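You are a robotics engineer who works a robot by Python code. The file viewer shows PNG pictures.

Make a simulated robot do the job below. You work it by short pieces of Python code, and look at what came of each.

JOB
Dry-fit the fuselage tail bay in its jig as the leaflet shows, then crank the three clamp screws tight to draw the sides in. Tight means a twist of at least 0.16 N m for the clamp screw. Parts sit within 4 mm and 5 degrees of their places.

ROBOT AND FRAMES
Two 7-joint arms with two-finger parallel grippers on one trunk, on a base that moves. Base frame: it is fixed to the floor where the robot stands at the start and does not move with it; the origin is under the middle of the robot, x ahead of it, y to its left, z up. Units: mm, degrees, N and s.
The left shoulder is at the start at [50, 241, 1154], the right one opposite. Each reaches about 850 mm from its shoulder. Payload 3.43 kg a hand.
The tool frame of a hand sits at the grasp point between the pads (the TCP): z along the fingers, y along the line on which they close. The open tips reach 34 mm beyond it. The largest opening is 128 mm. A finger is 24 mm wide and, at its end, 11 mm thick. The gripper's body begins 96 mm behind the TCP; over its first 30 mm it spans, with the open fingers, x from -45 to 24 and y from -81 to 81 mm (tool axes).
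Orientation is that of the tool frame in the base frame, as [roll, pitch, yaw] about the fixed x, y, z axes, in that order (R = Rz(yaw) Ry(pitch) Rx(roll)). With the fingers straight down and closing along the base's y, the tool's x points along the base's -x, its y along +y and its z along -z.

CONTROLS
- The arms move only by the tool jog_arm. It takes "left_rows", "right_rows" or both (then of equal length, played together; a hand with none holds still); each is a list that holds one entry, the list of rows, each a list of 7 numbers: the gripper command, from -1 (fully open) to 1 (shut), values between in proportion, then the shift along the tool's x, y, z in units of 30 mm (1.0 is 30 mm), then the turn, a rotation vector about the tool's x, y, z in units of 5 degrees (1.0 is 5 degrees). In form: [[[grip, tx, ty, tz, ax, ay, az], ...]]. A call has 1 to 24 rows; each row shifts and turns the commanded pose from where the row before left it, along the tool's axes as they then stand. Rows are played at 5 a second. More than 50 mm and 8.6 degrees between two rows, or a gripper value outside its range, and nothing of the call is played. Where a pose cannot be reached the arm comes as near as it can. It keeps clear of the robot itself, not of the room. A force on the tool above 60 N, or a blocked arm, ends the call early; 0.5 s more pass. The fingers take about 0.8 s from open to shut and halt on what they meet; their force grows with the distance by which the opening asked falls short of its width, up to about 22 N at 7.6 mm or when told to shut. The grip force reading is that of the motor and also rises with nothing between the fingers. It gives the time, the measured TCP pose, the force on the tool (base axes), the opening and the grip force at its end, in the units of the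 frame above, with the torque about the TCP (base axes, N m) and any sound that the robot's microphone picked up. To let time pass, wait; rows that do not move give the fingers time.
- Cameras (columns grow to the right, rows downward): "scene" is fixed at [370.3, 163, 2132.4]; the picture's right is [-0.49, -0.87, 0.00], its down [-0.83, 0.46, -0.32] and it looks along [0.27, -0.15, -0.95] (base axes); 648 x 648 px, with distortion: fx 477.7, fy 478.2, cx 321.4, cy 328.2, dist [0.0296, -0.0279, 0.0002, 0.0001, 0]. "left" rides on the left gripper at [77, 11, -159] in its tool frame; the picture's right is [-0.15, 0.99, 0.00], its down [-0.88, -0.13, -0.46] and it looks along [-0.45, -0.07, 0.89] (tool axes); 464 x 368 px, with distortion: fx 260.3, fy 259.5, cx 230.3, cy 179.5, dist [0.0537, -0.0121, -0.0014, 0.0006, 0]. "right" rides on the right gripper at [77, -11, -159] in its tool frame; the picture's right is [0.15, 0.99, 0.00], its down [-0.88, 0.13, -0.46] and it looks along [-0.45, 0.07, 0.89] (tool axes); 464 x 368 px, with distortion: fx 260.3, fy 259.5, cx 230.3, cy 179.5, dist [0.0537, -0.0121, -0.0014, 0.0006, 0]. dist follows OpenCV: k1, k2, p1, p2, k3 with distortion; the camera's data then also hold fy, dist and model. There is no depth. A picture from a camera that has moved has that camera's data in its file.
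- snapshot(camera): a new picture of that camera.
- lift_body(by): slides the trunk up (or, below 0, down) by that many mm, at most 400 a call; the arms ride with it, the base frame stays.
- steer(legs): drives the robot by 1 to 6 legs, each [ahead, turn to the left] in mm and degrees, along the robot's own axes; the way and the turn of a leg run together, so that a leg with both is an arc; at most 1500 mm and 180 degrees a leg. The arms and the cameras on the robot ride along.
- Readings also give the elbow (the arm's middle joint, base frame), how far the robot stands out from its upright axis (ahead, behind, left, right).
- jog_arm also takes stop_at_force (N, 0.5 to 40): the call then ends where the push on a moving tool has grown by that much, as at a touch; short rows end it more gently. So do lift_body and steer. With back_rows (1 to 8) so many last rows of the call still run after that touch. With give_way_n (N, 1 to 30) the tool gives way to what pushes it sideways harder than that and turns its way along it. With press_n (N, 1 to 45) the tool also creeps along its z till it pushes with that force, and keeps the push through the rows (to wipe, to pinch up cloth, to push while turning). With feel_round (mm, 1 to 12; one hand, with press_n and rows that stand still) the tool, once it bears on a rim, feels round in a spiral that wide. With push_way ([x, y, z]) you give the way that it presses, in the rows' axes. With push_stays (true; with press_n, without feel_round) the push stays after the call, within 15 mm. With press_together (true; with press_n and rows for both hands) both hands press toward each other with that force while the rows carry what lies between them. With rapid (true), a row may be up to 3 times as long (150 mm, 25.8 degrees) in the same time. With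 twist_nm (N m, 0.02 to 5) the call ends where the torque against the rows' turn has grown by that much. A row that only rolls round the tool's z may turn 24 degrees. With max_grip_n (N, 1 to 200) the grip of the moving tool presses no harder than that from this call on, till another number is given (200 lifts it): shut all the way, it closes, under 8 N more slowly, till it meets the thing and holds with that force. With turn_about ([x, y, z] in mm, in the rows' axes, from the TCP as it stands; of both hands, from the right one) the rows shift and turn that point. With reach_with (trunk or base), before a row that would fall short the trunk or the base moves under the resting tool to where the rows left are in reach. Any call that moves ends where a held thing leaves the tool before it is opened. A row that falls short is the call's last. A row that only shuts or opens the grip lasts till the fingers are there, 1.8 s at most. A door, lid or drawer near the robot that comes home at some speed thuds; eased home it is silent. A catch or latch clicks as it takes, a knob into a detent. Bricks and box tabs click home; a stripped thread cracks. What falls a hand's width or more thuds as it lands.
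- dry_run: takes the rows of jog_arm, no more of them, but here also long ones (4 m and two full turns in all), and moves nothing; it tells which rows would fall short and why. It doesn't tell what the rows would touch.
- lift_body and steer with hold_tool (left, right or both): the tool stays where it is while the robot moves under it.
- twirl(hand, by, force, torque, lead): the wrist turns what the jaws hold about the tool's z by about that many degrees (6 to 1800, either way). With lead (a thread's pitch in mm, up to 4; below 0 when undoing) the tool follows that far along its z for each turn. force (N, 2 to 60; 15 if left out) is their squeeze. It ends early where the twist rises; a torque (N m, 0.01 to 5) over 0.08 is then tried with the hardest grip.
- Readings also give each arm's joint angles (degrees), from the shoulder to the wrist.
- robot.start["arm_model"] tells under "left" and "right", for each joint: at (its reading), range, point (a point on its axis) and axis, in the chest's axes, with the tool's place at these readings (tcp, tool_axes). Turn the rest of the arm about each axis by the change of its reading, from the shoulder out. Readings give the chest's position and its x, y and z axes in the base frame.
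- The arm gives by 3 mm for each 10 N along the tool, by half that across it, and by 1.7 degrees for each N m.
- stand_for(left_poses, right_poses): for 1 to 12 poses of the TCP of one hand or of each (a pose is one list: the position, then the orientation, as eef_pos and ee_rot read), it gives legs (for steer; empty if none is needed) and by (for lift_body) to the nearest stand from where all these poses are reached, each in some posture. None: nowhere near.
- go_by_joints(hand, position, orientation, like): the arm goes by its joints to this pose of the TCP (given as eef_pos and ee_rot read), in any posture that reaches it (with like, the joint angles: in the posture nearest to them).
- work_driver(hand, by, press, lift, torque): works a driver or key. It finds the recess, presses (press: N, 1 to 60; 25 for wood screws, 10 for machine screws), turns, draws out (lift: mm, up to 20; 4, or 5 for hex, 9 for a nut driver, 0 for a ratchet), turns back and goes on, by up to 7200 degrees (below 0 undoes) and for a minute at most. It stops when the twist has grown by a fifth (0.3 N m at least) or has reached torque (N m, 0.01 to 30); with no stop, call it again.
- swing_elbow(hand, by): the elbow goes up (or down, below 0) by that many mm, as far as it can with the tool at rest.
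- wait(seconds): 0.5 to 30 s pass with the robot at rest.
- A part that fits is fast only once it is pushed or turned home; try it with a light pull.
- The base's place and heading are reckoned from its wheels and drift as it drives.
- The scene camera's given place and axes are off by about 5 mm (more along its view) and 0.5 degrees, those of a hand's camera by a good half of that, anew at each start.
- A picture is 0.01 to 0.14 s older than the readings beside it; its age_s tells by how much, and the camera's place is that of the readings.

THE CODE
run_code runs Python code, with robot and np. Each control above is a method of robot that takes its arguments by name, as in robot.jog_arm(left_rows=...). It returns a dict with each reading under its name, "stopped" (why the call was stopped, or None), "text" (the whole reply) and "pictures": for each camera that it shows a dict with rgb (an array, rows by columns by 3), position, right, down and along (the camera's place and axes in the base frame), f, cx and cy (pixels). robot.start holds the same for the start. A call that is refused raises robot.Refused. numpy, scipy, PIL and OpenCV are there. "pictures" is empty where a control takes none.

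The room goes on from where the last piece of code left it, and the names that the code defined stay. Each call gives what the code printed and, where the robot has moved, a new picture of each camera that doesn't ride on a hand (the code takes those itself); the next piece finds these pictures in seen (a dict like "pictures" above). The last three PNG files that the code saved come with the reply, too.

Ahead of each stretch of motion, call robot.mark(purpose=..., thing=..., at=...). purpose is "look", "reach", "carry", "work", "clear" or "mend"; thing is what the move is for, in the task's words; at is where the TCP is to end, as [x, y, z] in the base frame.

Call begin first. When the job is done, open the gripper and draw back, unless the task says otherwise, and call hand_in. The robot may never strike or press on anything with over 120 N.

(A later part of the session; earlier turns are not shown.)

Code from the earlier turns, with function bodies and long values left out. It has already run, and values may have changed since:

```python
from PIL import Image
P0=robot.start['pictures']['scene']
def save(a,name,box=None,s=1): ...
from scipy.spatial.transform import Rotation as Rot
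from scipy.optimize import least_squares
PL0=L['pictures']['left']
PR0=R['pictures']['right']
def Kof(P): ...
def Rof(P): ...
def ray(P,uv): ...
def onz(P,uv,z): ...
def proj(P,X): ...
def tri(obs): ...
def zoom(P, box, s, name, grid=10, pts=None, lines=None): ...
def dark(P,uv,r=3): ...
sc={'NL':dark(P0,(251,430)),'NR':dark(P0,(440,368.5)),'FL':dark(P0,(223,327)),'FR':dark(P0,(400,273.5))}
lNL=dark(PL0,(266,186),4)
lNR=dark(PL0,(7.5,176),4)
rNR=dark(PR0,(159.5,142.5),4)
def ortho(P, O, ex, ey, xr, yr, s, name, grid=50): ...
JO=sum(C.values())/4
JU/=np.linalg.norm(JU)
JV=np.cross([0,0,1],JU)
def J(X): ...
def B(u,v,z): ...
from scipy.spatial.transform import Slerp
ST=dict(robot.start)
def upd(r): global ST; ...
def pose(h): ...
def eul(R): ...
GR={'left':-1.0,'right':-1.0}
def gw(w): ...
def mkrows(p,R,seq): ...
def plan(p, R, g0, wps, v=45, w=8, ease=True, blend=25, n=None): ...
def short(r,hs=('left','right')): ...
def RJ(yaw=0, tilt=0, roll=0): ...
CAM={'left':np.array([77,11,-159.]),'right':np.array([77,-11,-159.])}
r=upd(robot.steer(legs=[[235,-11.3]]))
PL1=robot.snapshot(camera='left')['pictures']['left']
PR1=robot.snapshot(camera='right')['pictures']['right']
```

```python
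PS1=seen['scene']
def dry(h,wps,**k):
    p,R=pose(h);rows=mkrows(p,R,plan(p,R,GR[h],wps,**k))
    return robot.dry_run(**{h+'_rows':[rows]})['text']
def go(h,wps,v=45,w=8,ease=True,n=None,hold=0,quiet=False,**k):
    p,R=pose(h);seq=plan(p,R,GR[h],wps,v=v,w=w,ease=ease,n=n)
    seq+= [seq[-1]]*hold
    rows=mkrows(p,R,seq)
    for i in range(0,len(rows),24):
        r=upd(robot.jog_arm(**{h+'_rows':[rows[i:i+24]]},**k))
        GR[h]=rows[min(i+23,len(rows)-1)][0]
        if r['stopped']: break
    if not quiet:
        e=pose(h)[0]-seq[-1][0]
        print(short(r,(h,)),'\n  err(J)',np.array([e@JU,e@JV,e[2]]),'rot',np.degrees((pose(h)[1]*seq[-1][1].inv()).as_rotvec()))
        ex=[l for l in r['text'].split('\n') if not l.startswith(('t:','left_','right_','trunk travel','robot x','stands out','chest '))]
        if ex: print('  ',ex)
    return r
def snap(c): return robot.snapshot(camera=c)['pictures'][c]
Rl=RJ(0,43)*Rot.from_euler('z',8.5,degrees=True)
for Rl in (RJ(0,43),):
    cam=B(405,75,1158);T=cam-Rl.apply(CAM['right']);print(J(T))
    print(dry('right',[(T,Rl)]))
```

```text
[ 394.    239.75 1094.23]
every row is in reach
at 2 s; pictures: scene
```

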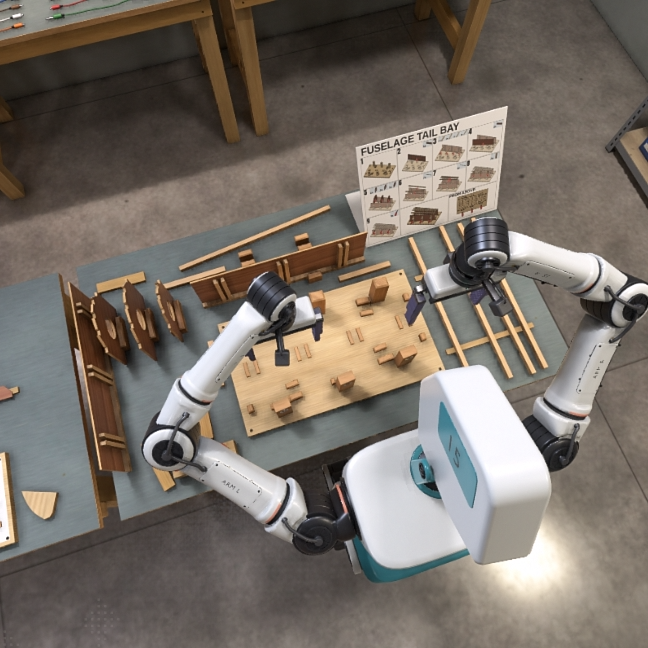

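```python
Rl=RJ(0,44);cam=B(405,80,1140);T=cam-Rl.apply(CAM['right'])
robot.mark(purpose='look',thing='leaflet',at=list(T))
go('right',[(T,Rl)])
PA=snap('right')
Image.fromarray(PA['rgb']).rotate(180).resize((464*3,368*3),Image.LANCZOS).save('a.png')
```

```text
t=4.8 stopped=None
 right J=[ 390.95  245.86 1077.4 ] rot=[-179.8, 43.9, 169.0] F=[0.7, 0.6, -0.6] T=[0.0, 0.02, -0.03] w=128.0 gf=0.0 q=[113.2, 49.1, -107.6, 84.1, -102.3, 56.3, -139.0] 
  err(J) [-3.05  0.02 -1.71] rot [-0.12  0.13  0.19]
   ["right joints allow a turn about the tool's z of: [320.0, -30.0]"]
at 5 s; pictures: scene, a.png
```

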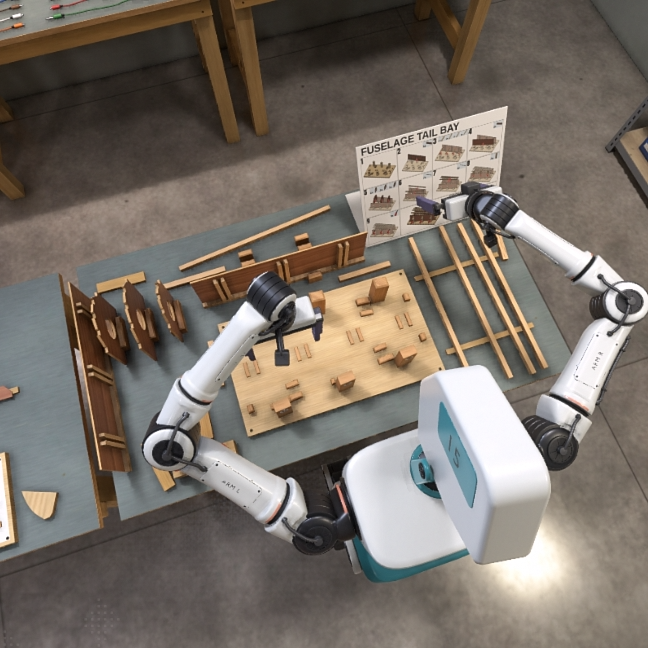

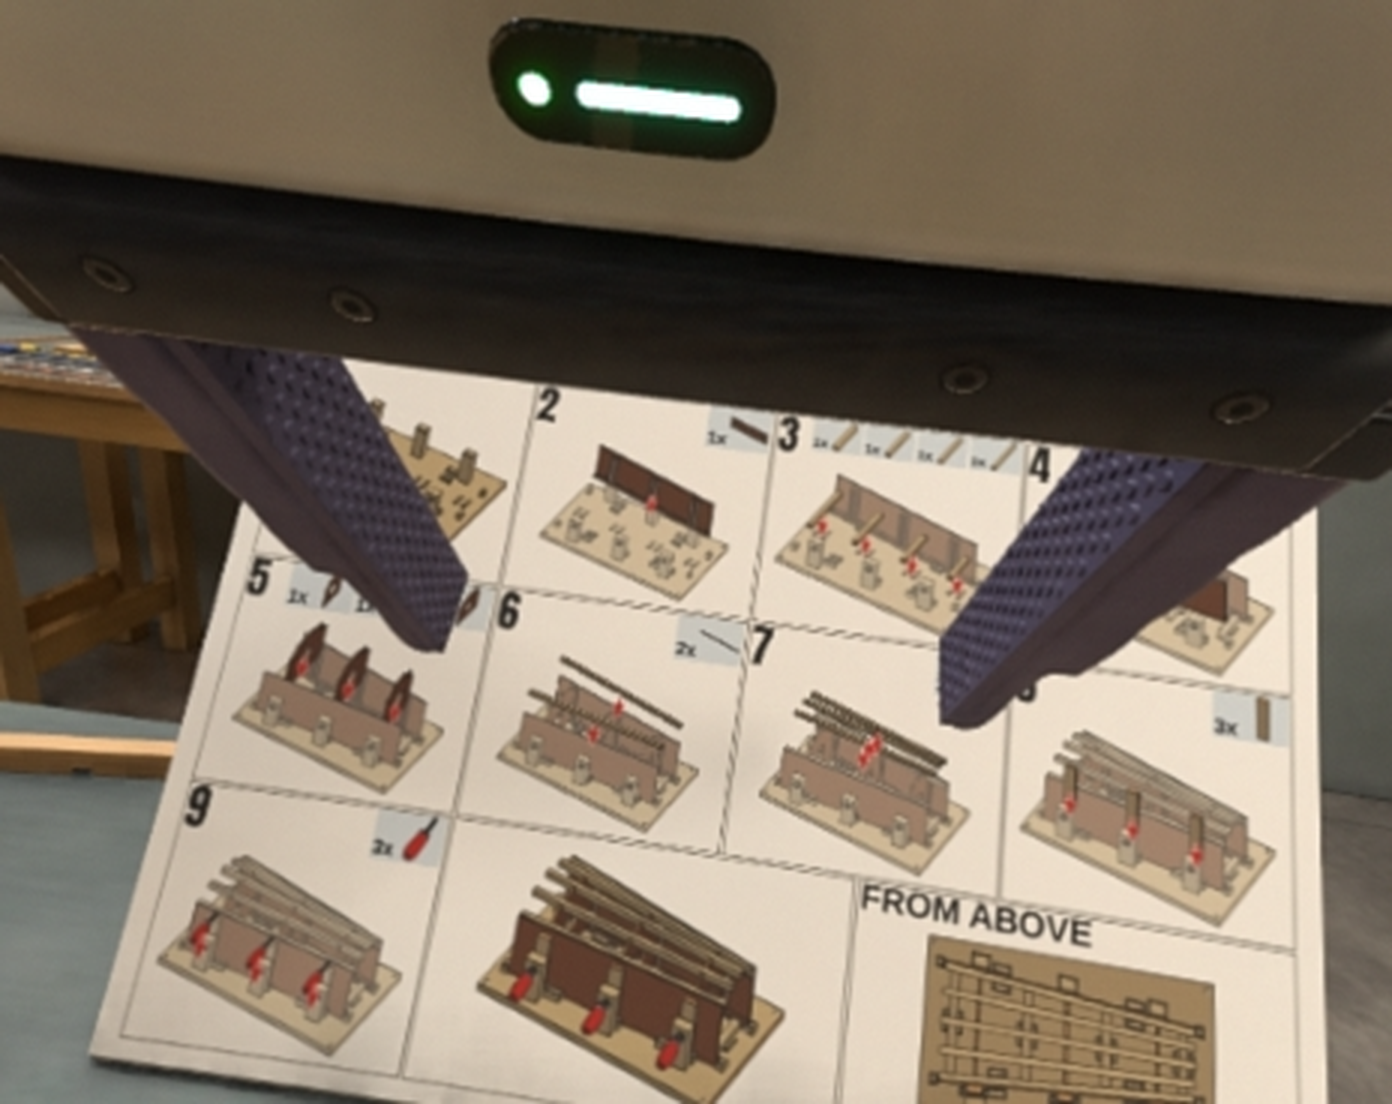

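```python
def big(P,box,s,name,rot=True):
    a=P['rgb']
    if rot: a=a[::-1,::-1]
    im=Image.fromarray(np.ascontiguousarray(a)).crop(box);im.resize((int(im.width*s),int(im.height*s)),Image.BICUBIC).save(name)
big(PA,(165,125,345,225),8,'a.png')
big(PA,(60,185,340,295),5.5,'b.png')
big(PA,(145,220,440,368),5,'c.png')
```

```text
at 5 s; pictures: a.png, b.png, c.png
```

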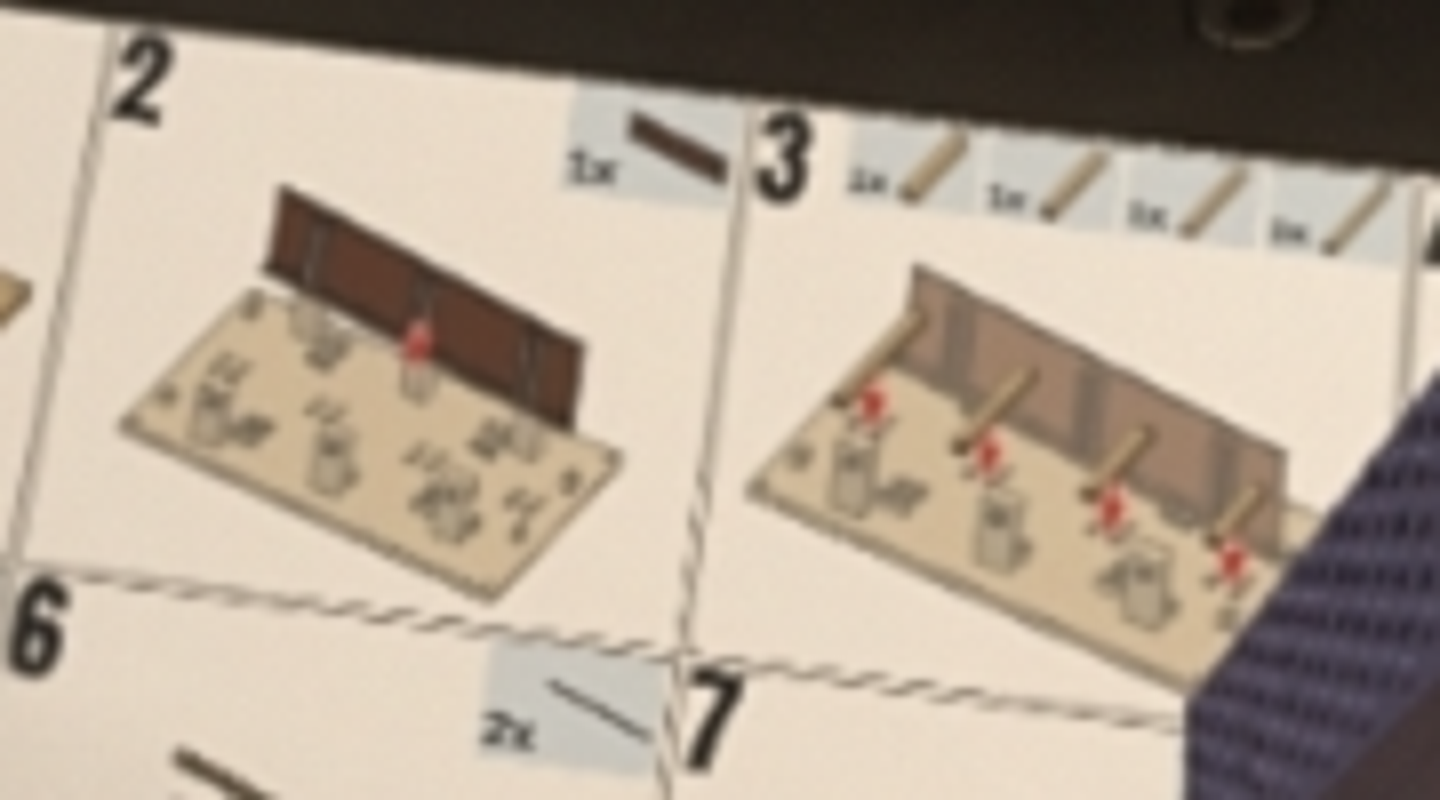

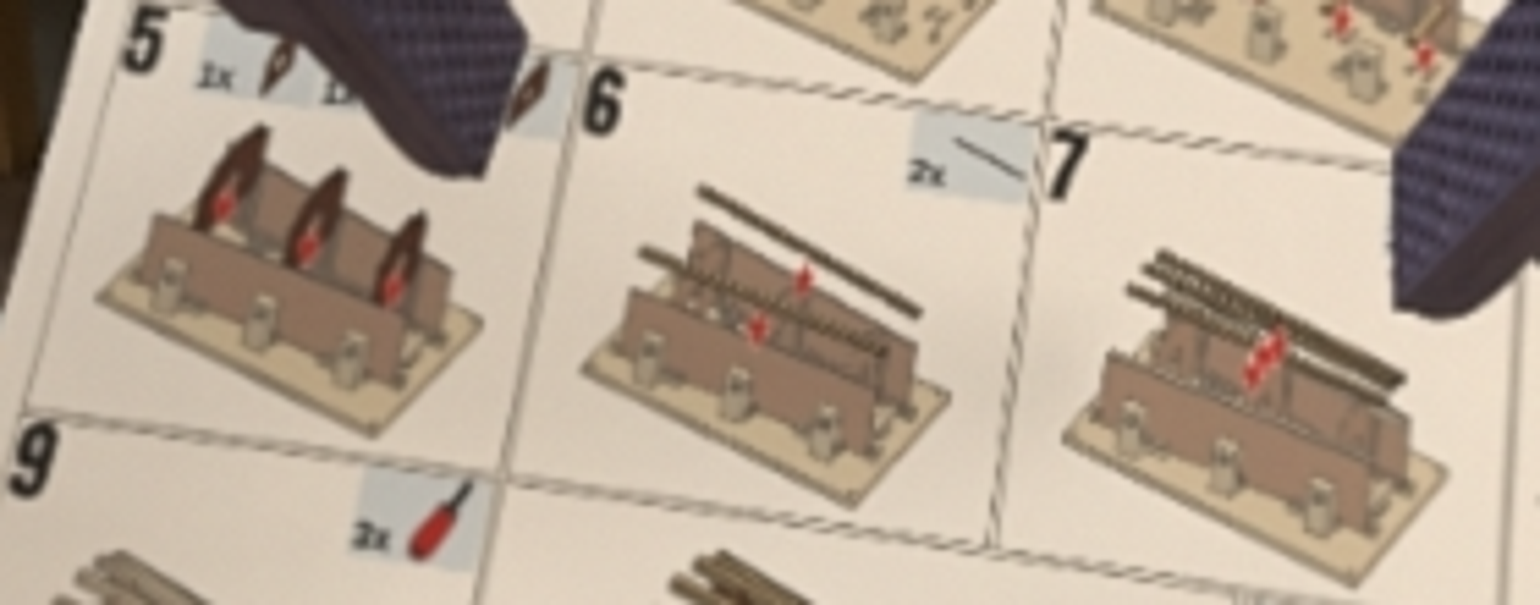

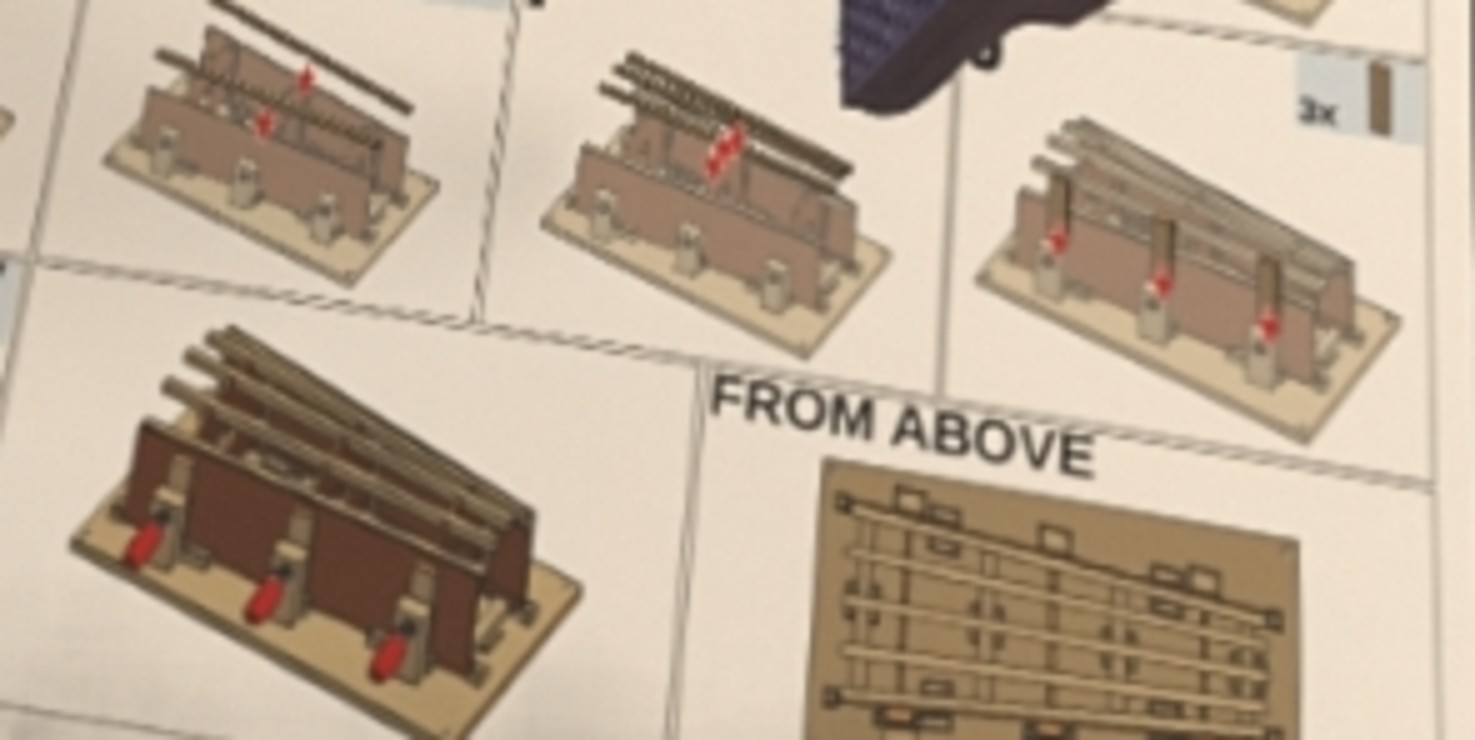

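```python
PS2=seen['scene']
zoom(PR1,(20,0,200,230),5,'a.png');
zoom(PL1,(0,0,330,260),4.3,'b.png');
zoom(PS2,(400,210,570,390),6.5,'c.png');
```

```text
at 5 s; pictures: a.png, b.png, c.png
```

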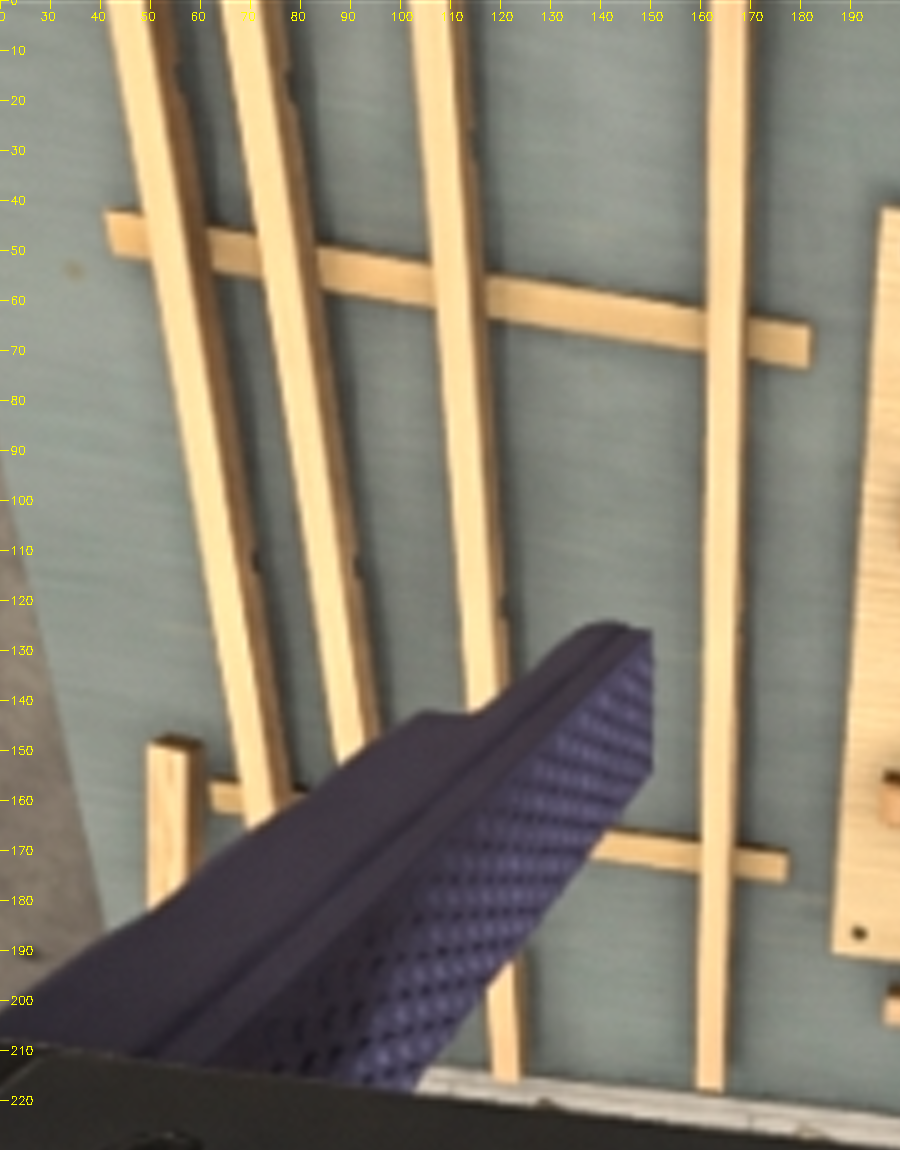

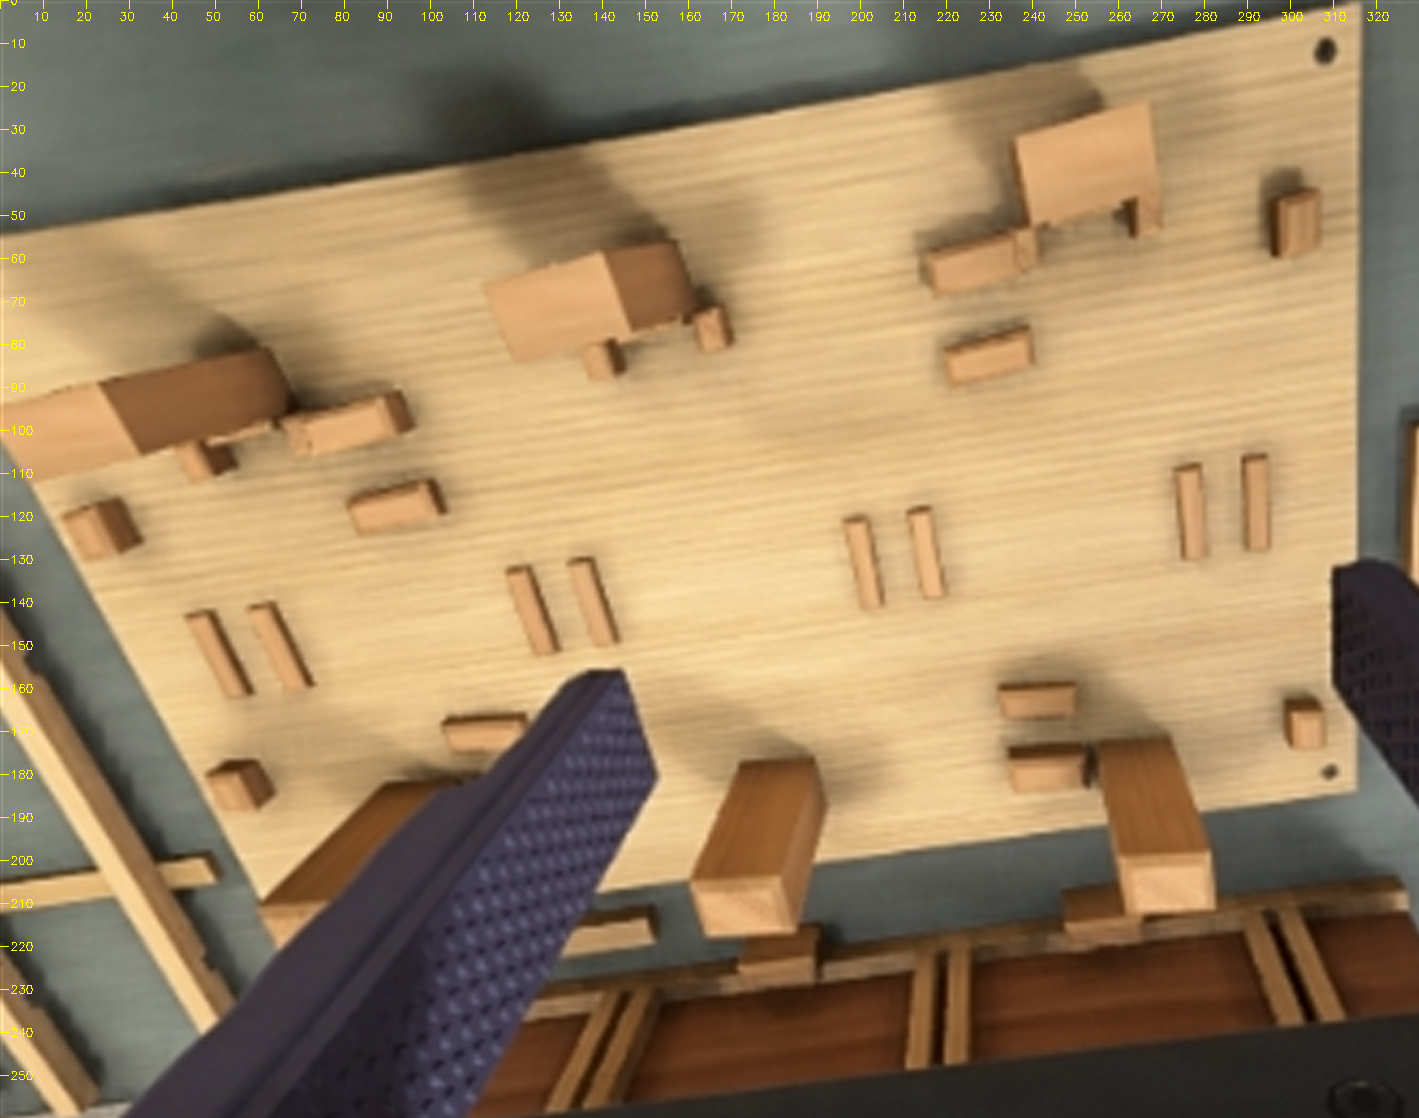

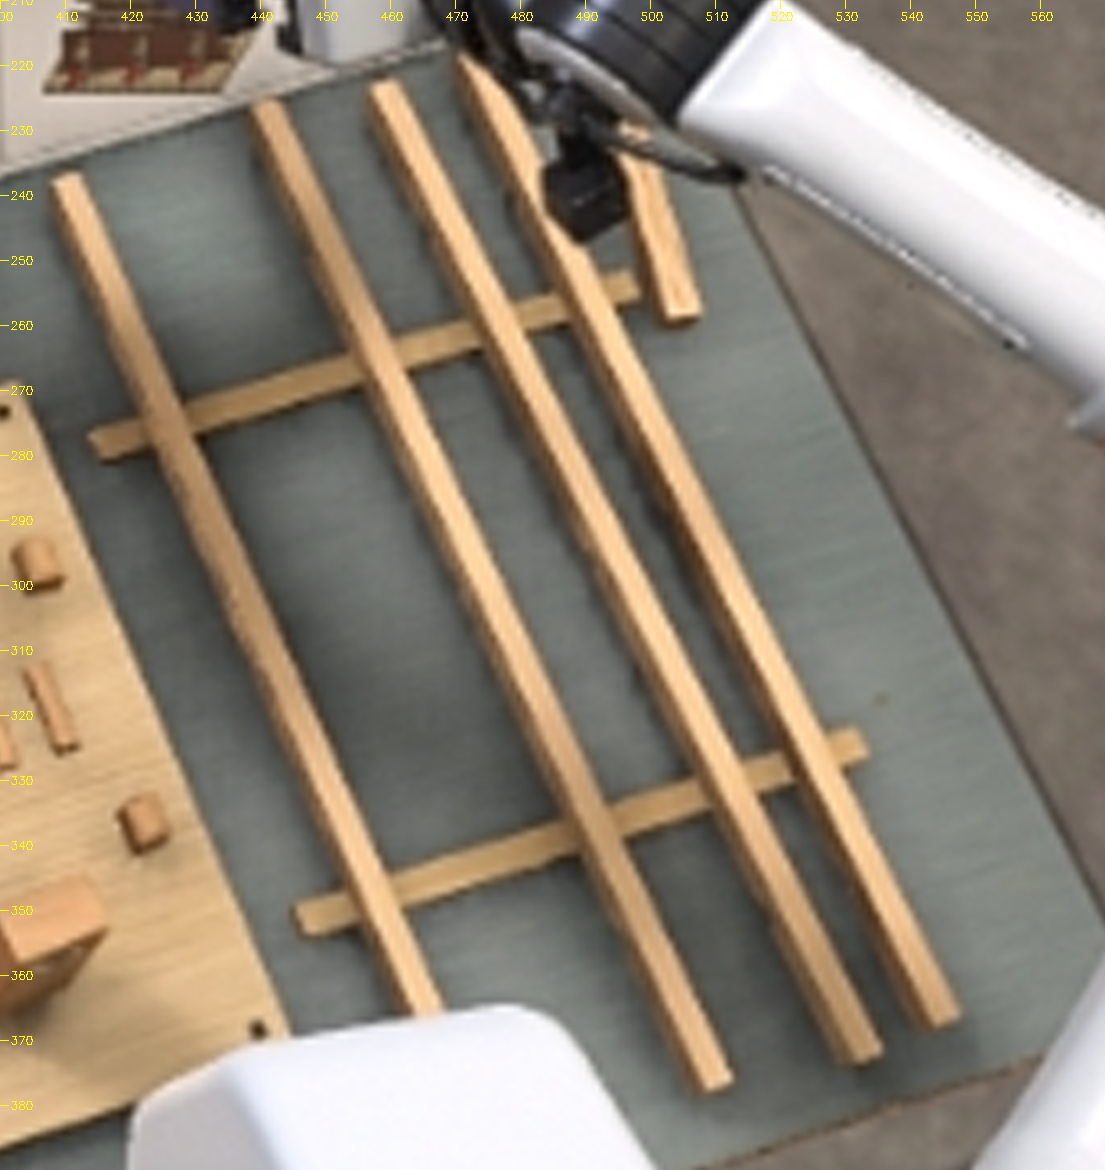

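```python
PICS={}  # name -> (P, cam, stand)
def reg(name,P,cam,stand): PICS[name]=(P,cam,stand);return P
reg('S0',P0,'scene',0);reg('L0',PL0,'left',0);reg('R0',PR0,'right',0);reg('L1',PL1,'left',1);reg('R1',PR1,'right',1);reg('RA',PA,'right',1);reg('S2',PS2,'scene',1)
print(PL1['position'],PL1['right'].tolist())
OBS=[('S0',k,v) for k,v in sc.items()]
OBS+=[('L0','NL',lNL),('L0','NR',lNR),('R0','NR',rNR)]
OBS+=[('L1','NL',dark(PL1,(308,12),5)),('L1','FL',dark(PL1,(309,179.3),3)),('R1','NR',dark(PR1,(202.5,50),4)),('R1','FR',dark(PR1,(192,186.5),3)),('R1','FL',dark(PR1,(403.5,212),2))]
for o in OBS: print(o[0],o[1],o[2],J(onz(PICS[o[0]][0],o[2],889)))
zoom(PR1,(180,30,464,240),5,'a.png');
zoom(PL0,(0,150,330,275),4.5,'b.png');
zoom(PR0,(130,120,380,260),6,'c.png');
```

```text
[ 581.9  121.1 1359.1] [0.3315, 0.9435, -0.0014]
S0 NL [250.9  430.07] [-260.24 -145.96  889.  ]
S0 NR [439.8  368.33] [ 261.03 -145.34  889.  ]
S0 FL [222.7  326.81] [-260.22  146.49  889.  ]
S0 FR [400.13 273.44] [259.85 145.87 889.  ]
L0 NL [266.34 185.98] [-254.77 -142.63  889.  ]
L0 NR [  7.42 175.77] [ 257.24 -137.68  889.  ]
R0 NR [159.79 141.83] [ 259.27 -144.5   889.  ]
L1 NL [308.17  11.8 ] [-252.57 -143.19  889.  ]
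L1 FL [309.2  179.48] [-255.47  142.38  889.  ]
R1 NR [202.58  50.09] [ 262.01 -141.27  889.  ]
R1 FR [191.75 186.62] [259.31 145.23 889.  ]
R1 FL [403.2  212.47] [-253.06  140.88  889.  ]
at 5 s; pictures: a.png, b.png, c.png
```

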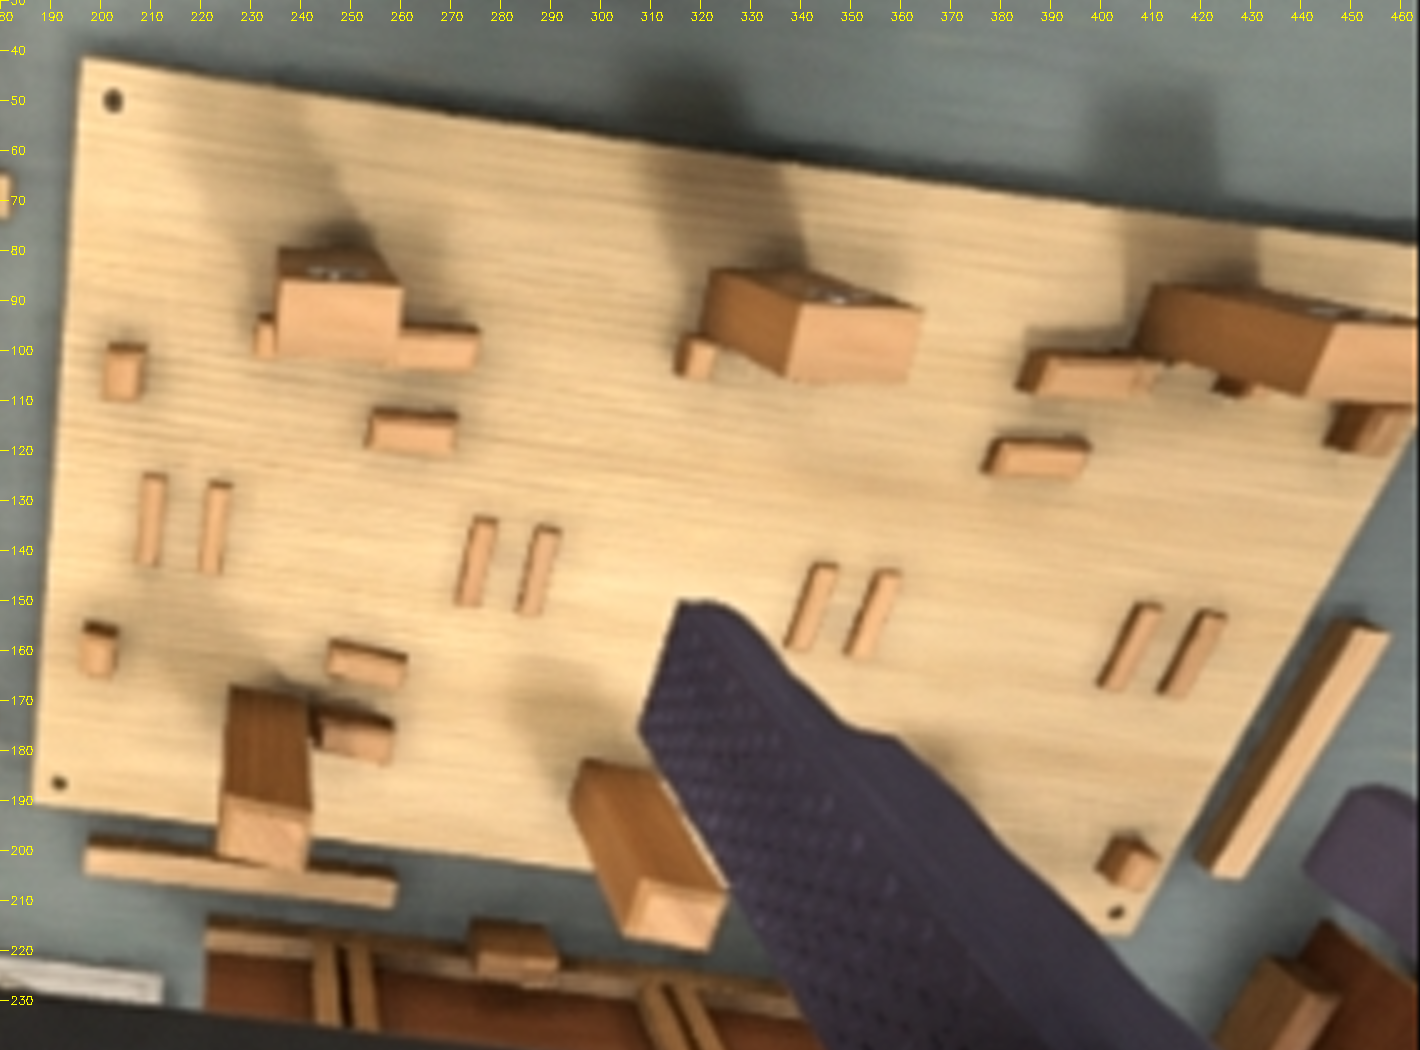

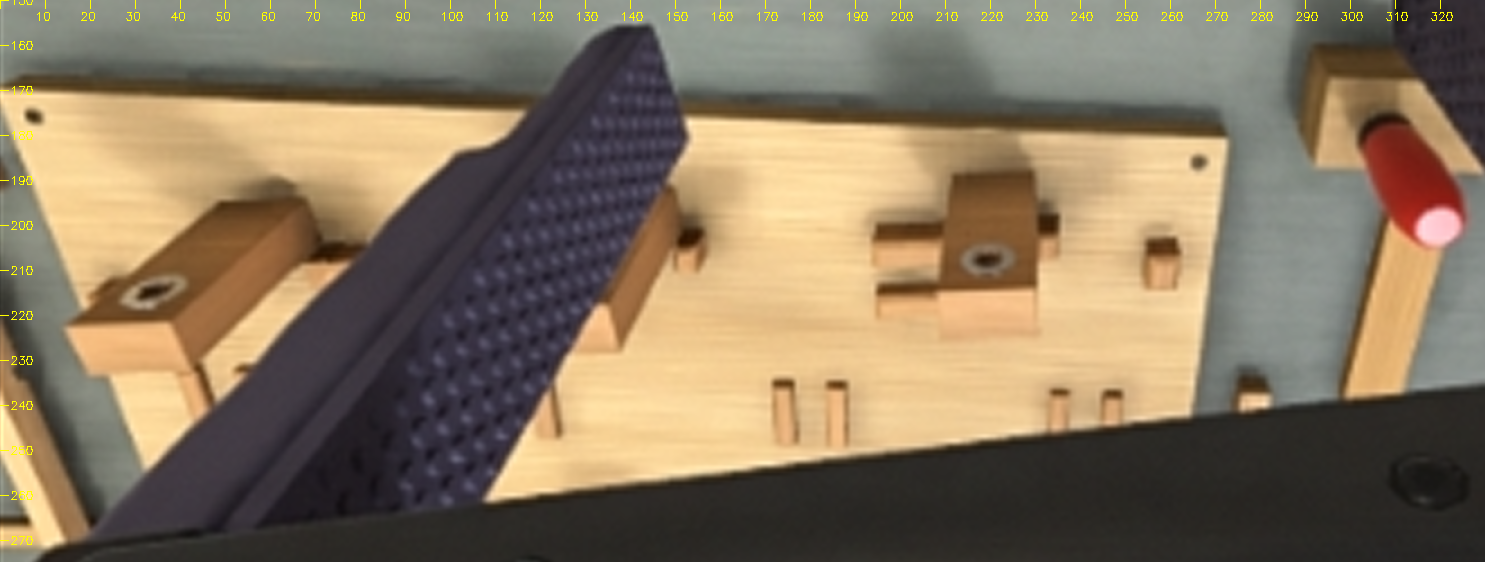

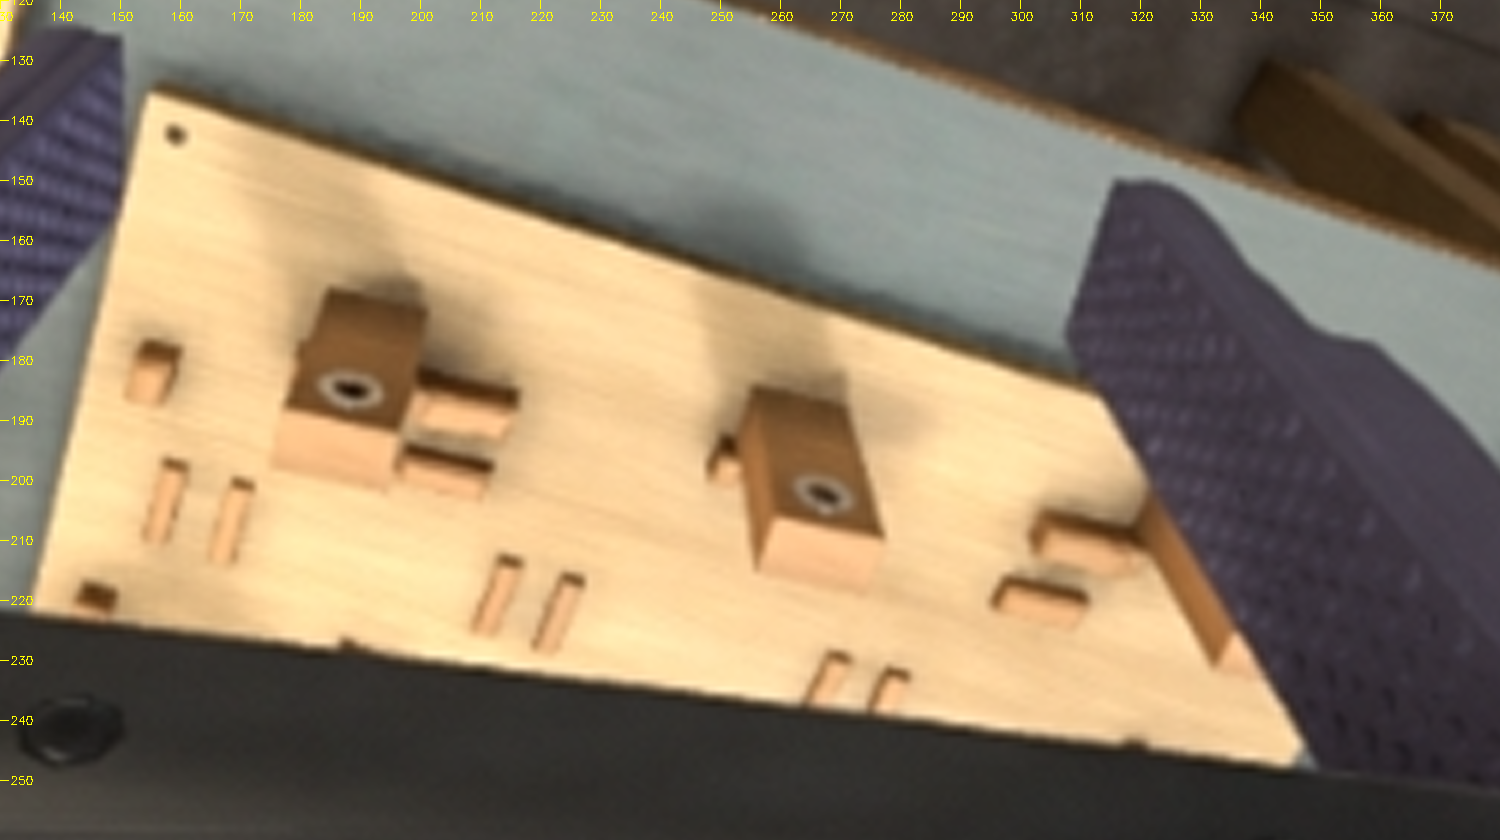

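```python
def zz(o,s): return lambda x,y:np.array([o[0]+x/s,o[1]+y/s])
a=zz((180,30),5);b=zz((0,0),4.3);c=zz((0,150),4.5);d=zz((130,120),6)
names=['c4b','c4a','c3b','c3a','c2b','c2a','c1b','c1a']
for n,p in zip(names,[(151,523),(215,530),(476,565),(538,574),(813,609),(875,616),(1132,648),(1194,656)]): OBS.append(('R1',n,a(*p)))
for n,p in zip(names,[(216,656),(279,648),(529,614),(592,605),(862,564),(926,555),(1191,515),(1257,505)]): OBS.append(('L1',n,b(*p)))
for n,p in zip(names[:4],[(164,505),(231,525),(497,600),(559,618)]): OBS.append(('R0',n,d(*p)))
for n,p in zip(names[4:6],[(785,415),(837,417)]): OBS.append(('L0',n,c(*p)))
for n,p in zip(names,[(230.3,11.5),(203.3,11.5),(88.7,11.5),(61,11.5),(-60.3,11.5),(-88,11.5),(-202.7,11.5),(-230,11.5)]): OBS.append(('S0',n,proj(P0,B(*p,890))))
OBS+=[('R0','h3',d(351,390)),('R0','h2',d(824,495)),('L0','h3',c(154,291)),('L0','h1',c(987,260))]
for n,p in dict(h1=(-167,-123.5),h2=(14,-108.5),h3=(193,-93)).items(): OBS.append(('S0',n,proj(P0,B(*p,890))))
OBS+=[('R1','h3',a(335,273)),('R1','h2',a(838,297))]
# post top corners: N/F = near/far edge, L/R
OBS+=[('R1','n3NR',a(278,279)),('R1','n3NL',a(402,287)),('R1','n2NR',a(802,305)),('R1','n2NL',a(924,309)),('R1','n2FR',a(786,379)),('R1','n1NR',a(1338,319)),('R1','n1FR',a(1306,396))]
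OBS+=[('L1','n1NR',b(1015,137)),('L1','n1NL',b(1149,100)),('L1','n1FR',b(1033,226)),('L1','n2NR',b(484,286)),('L1','n2NL',b(602,251)),('L1','n2FL',b(632,331)),('L1','n2FR',b(515,363)),('L1','n3NL',b(99,383)),('L1','n3FL',b(139,456))]
OBS+=[('R0','n3NR',d(285,407)),('R0','n3NL',d(399,430)),('R0','n2NR',d(771,517)),('R0','n2NL',d(885,537)),('R0','n2FR',d(756,573)),('R0','n2FL',d(866,594)),('R0','n3FL',d(386,490))]
OBS+=[('L0','n3NR',c(65,324)),('L0','n3NL',c(170,321)),('L0','n3FL',c(192,371)),('L0','n1NR',c(942,291)),('L0','n1NL',c(1037,288))]
OBS+=[('L1','f1NL',b(1212,850)),('L1','f1NR',b(1117,855)),('L1','f1FL',b(1216,909)),('L1','f2NL',b(781,875)),('L1','f2NR',b(691,878)),('L1','f2FL',b(797,933)),('L1','f2FR',b(708,935))]
OBS+=[('R1','f2NR',a(637,877)),('R1','f2NL',a(728,888)),('R1','f2FL',a(709,951)),('R1','f2FR',a(622,937)),('R1','f3NR',a(222,795)),('R1','f3NL',a(312,809))]
for n,p in dict(f1NL=(-189.5,157.5),f1NR=(-151,154.5),f2NL=(-7,142),f2NR=(31,139),f2FL=(-6,171),f2FR=(33,168),f3NL=(175.5,125),f3NR=(214.5,121.5),n1NL=(-189,-121),n1NR=(-145,-117.5),n2NL=(-7,-105),n2NR=(37,-101.5),n3NL=(176,-89.5),n3NR=(220,-85.5)).items(): OBS.append(('S0',n,proj(P0,B(*p,890))))
J0,JU0,JV0=JO.copy(),JU.copy(),JV.copy()
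CAL={'scene':np.zeros(6),'left':np.zeros(6),'right':np.zeros(6)}
yaw0=np.degrees(np.arctan2(JU[1],JU[0]))
STAND={0:np.array([JO[0],JO[1],yaw0]),1:np.array([JO[0],JO[1],yaw0])}  # jig frame in the reckoned base frame
def camJ(P,cam,s,cal=None,stand=None):
    cal=(cal or CAL)[cam];st=(stand or STAND)[0 if cam=='scene' else s]
    Rc=Rof(P);pos=np.array(P['position'],float)+Rc.T@cal[:3];Rc=Rot.from_rotvec(np.radians(cal[3:])).as_matrix()@Rc
    c,s_=np.cos(np.radians(st[2])),np.sin(np.radians(st[2]));M=np.array([[c,s_,0],[-s_,c,0],[0,0,1]])
    Q=dict(P);Q['position']=M@(pos-[st[0],st[1],0]);Rc=Rc@M.T;Q['right'],Q['down'],Q['along']=Rc;return Q
def Q(n): return camJ(*PICS[n])
def fproj(Qc,X):
    Xc=(np.atleast_2d(X)-Qc['position'])@np.array([Qc['right'],Qc['down'],Qc['along']]).T
    x=Xc[:,0]/Xc[:,2];y=Xc[:,1]/Xc[:,2];k1,k2,p1,p2,k3=Qc['dist'];r2=x*x+y*y;c=1+k1*r2+k2*r2*r2
    return np.c_[(x*c+2*p1*x*y+p2*(r2+2*x*x))*Qc['f']+Qc['cx'],(y*c+p1*(r2+2*y*y)+2*p2*x*y)*Qc['fy']+Qc['cy']]
PT={};EXTRA=[];PERR={};GEO=np.array([257.,143.,890.])
def ba(verbose=True):
    global GEO
    pn=sorted({o[1] for o in OBS}-{'NL','NR','FL','FR'});pics=sorted({o[0] for o in OBS});hp=[p for p in pics if PICS[p][1]!='scene']
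    sts=sorted({PICS[p][2] for p in pics}|{0})
    for n in pn:
        if n not in PT:
            oo=[(Q(o[0]),o[2]) for o in OBS if o[1]==n];PT[n]=tri(oo)[0] if len(oo)>1 else onz(*oo[0],900)
    x0=np.r_[GEO,CAL['scene'],CAL['left'],CAL['right'],np.concatenate([STAND[s] for s in sts]),np.concatenate([PERR.get(p,np.zeros(6)) for p in hp]),np.concatenate([PT[n] for n in pn])]
    byp={p:[o for o in OBS if o[0]==p] for p in pics}
    def un(x):
        g=x[:3];cal={'scene':x[3:9],'left':x[9:15],'right':x[15:21]};k=21
        st={s:x[k+3*i:k+3*i+3] for i,s in enumerate(sts)};k+=3*len(sts)
        pe={p:x[k+6*i:k+6*i+6] for i,p in enumerate(hp)};k+=6*len(hp)
        pt={n:x[k+3*i:k+3*i+3] for i,n in enumerate(pn)}
        pt.update(NL=np.array([-g[0],-g[1],g[2]]),NR=np.array([g[0],-g[1],g[2]]),FL=np.array([-g[0],g[1],g[2]]),FR=np.array([g[0],g[1],g[2]]))
        return g,cal,st,pe,pt
    def res(x,det=False):
        g,cal,st,pe,pt=un(x);r=[];D=[]
        for p in pics:
            P,cam,s=PICS[p];c2=dict(cal)
            if p in pe: c2[cam]=cal[cam]+pe[p]
            e=fproj(camJ(P,cam,s,c2,st),np.array([pt[o[1]] for o in byp[p]]))-np.array([o[2] for o in byp[p]])
            w=np.array([0.15 if o[1] in('NL','NR','FL','FR') else 0.35 for o in byp[p]])[:,None]
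            r.append((e/w).ravel());D+=[(p,o[1],ee) for o,ee in zip(byp[p],e)]
        if det: return D
        r+=[cal['scene']/np.array([4,4,8,.4,.4,.4]),cal['left']/np.array([2,2,3,.25,.25,.25]),cal['right']/np.array([2,2,3,.25,.25,.25])]
        for p in hp: r.append(pe[p]/np.array([.4,.4,.4,.06,.06,.06]))
        for s in sts[1:]: r.append((st[s]-st[max(t for t in sts if t<s)])/np.array([15,15,1.5]))
        for f in EXTRA: r.append(np.atleast_1d(f(g,cal,st,pt)))
        return np.concatenate(r)
    S=least_squares(res,x0,loss='soft_l1',f_scale=2,max_nfev=25)
    g,cal,st,pe,pt=un(S.x);GEO=g.copy();CAL.update(cal);STAND.update(st);PT.update(pt);PERR.update(pe)
    sd=np.sqrt(np.diag(np.linalg.pinv(S.jac.T@S.jac)))
    if verbose:
        print('geo',g,sd[:3]);[print(k,v,'sd',sd[3+6*i:9+6*i]) for i,(k,v) in enumerate(cal.items())];print(st)
        D=res(S.x,True);print('rms',np.sqrt(np.mean([e**2 for _,_,e in D])),[(p,n,e) for p,n,e in D if np.abs(e).max()>0.9])
ba()
for n in sorted(PT): print(n,PT[n])
```

```text
geo [262.76 147.61 874.26] [1.85 1.09 4.45]
scene [-2.19 -0.09  5.22 -0.32 -0.01  0.12] sd [2.72 2.86 5.09 0.14 0.14 0.18]
left [-0.1  -2.01 -0.85  0.11 -0.25 -0.3 ] sd [1.75 1.78 2.15 0.12 0.12 0.16]
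right [-0.74  1.65 -0.22 -0.02  0.27  0.04] sd [1.81 1.75 2.13 0.13 0.13 0.16]
{0: array([ 683.13,  -36.19, -101.21]), 1: array([ 676.48,  -34.84, -100.81])}
rms 0.2145188100824613 [('R1', 'f2NL', array([-0.18,  1.22]))]
FL [-262.76  147.61  874.26]
FR [262.76 147.61 874.26]
NL [-262.76 -147.61  874.26]
NR [ 262.76 -147.61  874.26]
c1a [-232.16   10.21  879.55]
c1b [-204.36   10.12  879.48]
c2a [-88.95   9.9  879.93]
c2b [-61.14   9.88 879.84]
c3a [ 61.26  10.29 880.  ]
c3b [ 89.23   9.78 881.  ]
c4a [204.13  10.07 879.87]
c4b [231.89   9.75 880.74]
f1FL [-175.54   77.64 1074.52]
f1NL [-188.15  115.47  981.95]
f1NR [-151.73  115.69  975.83]
f2FL [-18.38 128.85 981.61]
f2FR [ 18.2  126.47 980.14]
f2NL [-18.35 101.35 979.74]
f2NR [ 18.25  99.99 976.98]
f3NL [152.72  89.33 973.18]
f3NR [188.98  86.24 975.27]
h1 [-165.95 -138.37  950.56]
h2 [   4.52 -123.27  951.08]
h3 [ 175.21 -108.29  949.56]
n1FR [-148.7  -112.52  972.18]
n1NL [-186.51 -139.3   970.8 ]
n1NR [-146.77 -136.5   971.31]
n2FL [ -18.12 -101.58  972.04]
n2FR [ 21.68 -97.51 972.58]
n2NL [ -15.74 -124.72  970.45]
n2NR [  23.94 -120.51  970.77]
n3FL [153.09 -86.12 971.69]
n3NL [ 154.95 -109.48  970.39]
n3NR [ 194.81 -106.49  970.91]
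at 5 s; pictures: none, as the robot has not moved
```

```python
CUR=1
def setframe(s):
    global JO,JU,JV,CUR
    CUR=s;st=STAND[s];JO=np.array([st[0],st[1],0.]);a=np.radians(st[2]);JU=np.array([np.cos(a),np.sin(a),0]);JV=np.cross([0,0,1],JU)
setframe(1)
zoom(P0,(180,250,290,320),13,'a.png',grid=5);
zoom(P0,(275,220,385,290),13,'b.png',grid=5);
zoom(PL1,(110,195,350,265),6,'c.png');
```

```text
at 5 s; pictures: a.png, b.png, c.png
```

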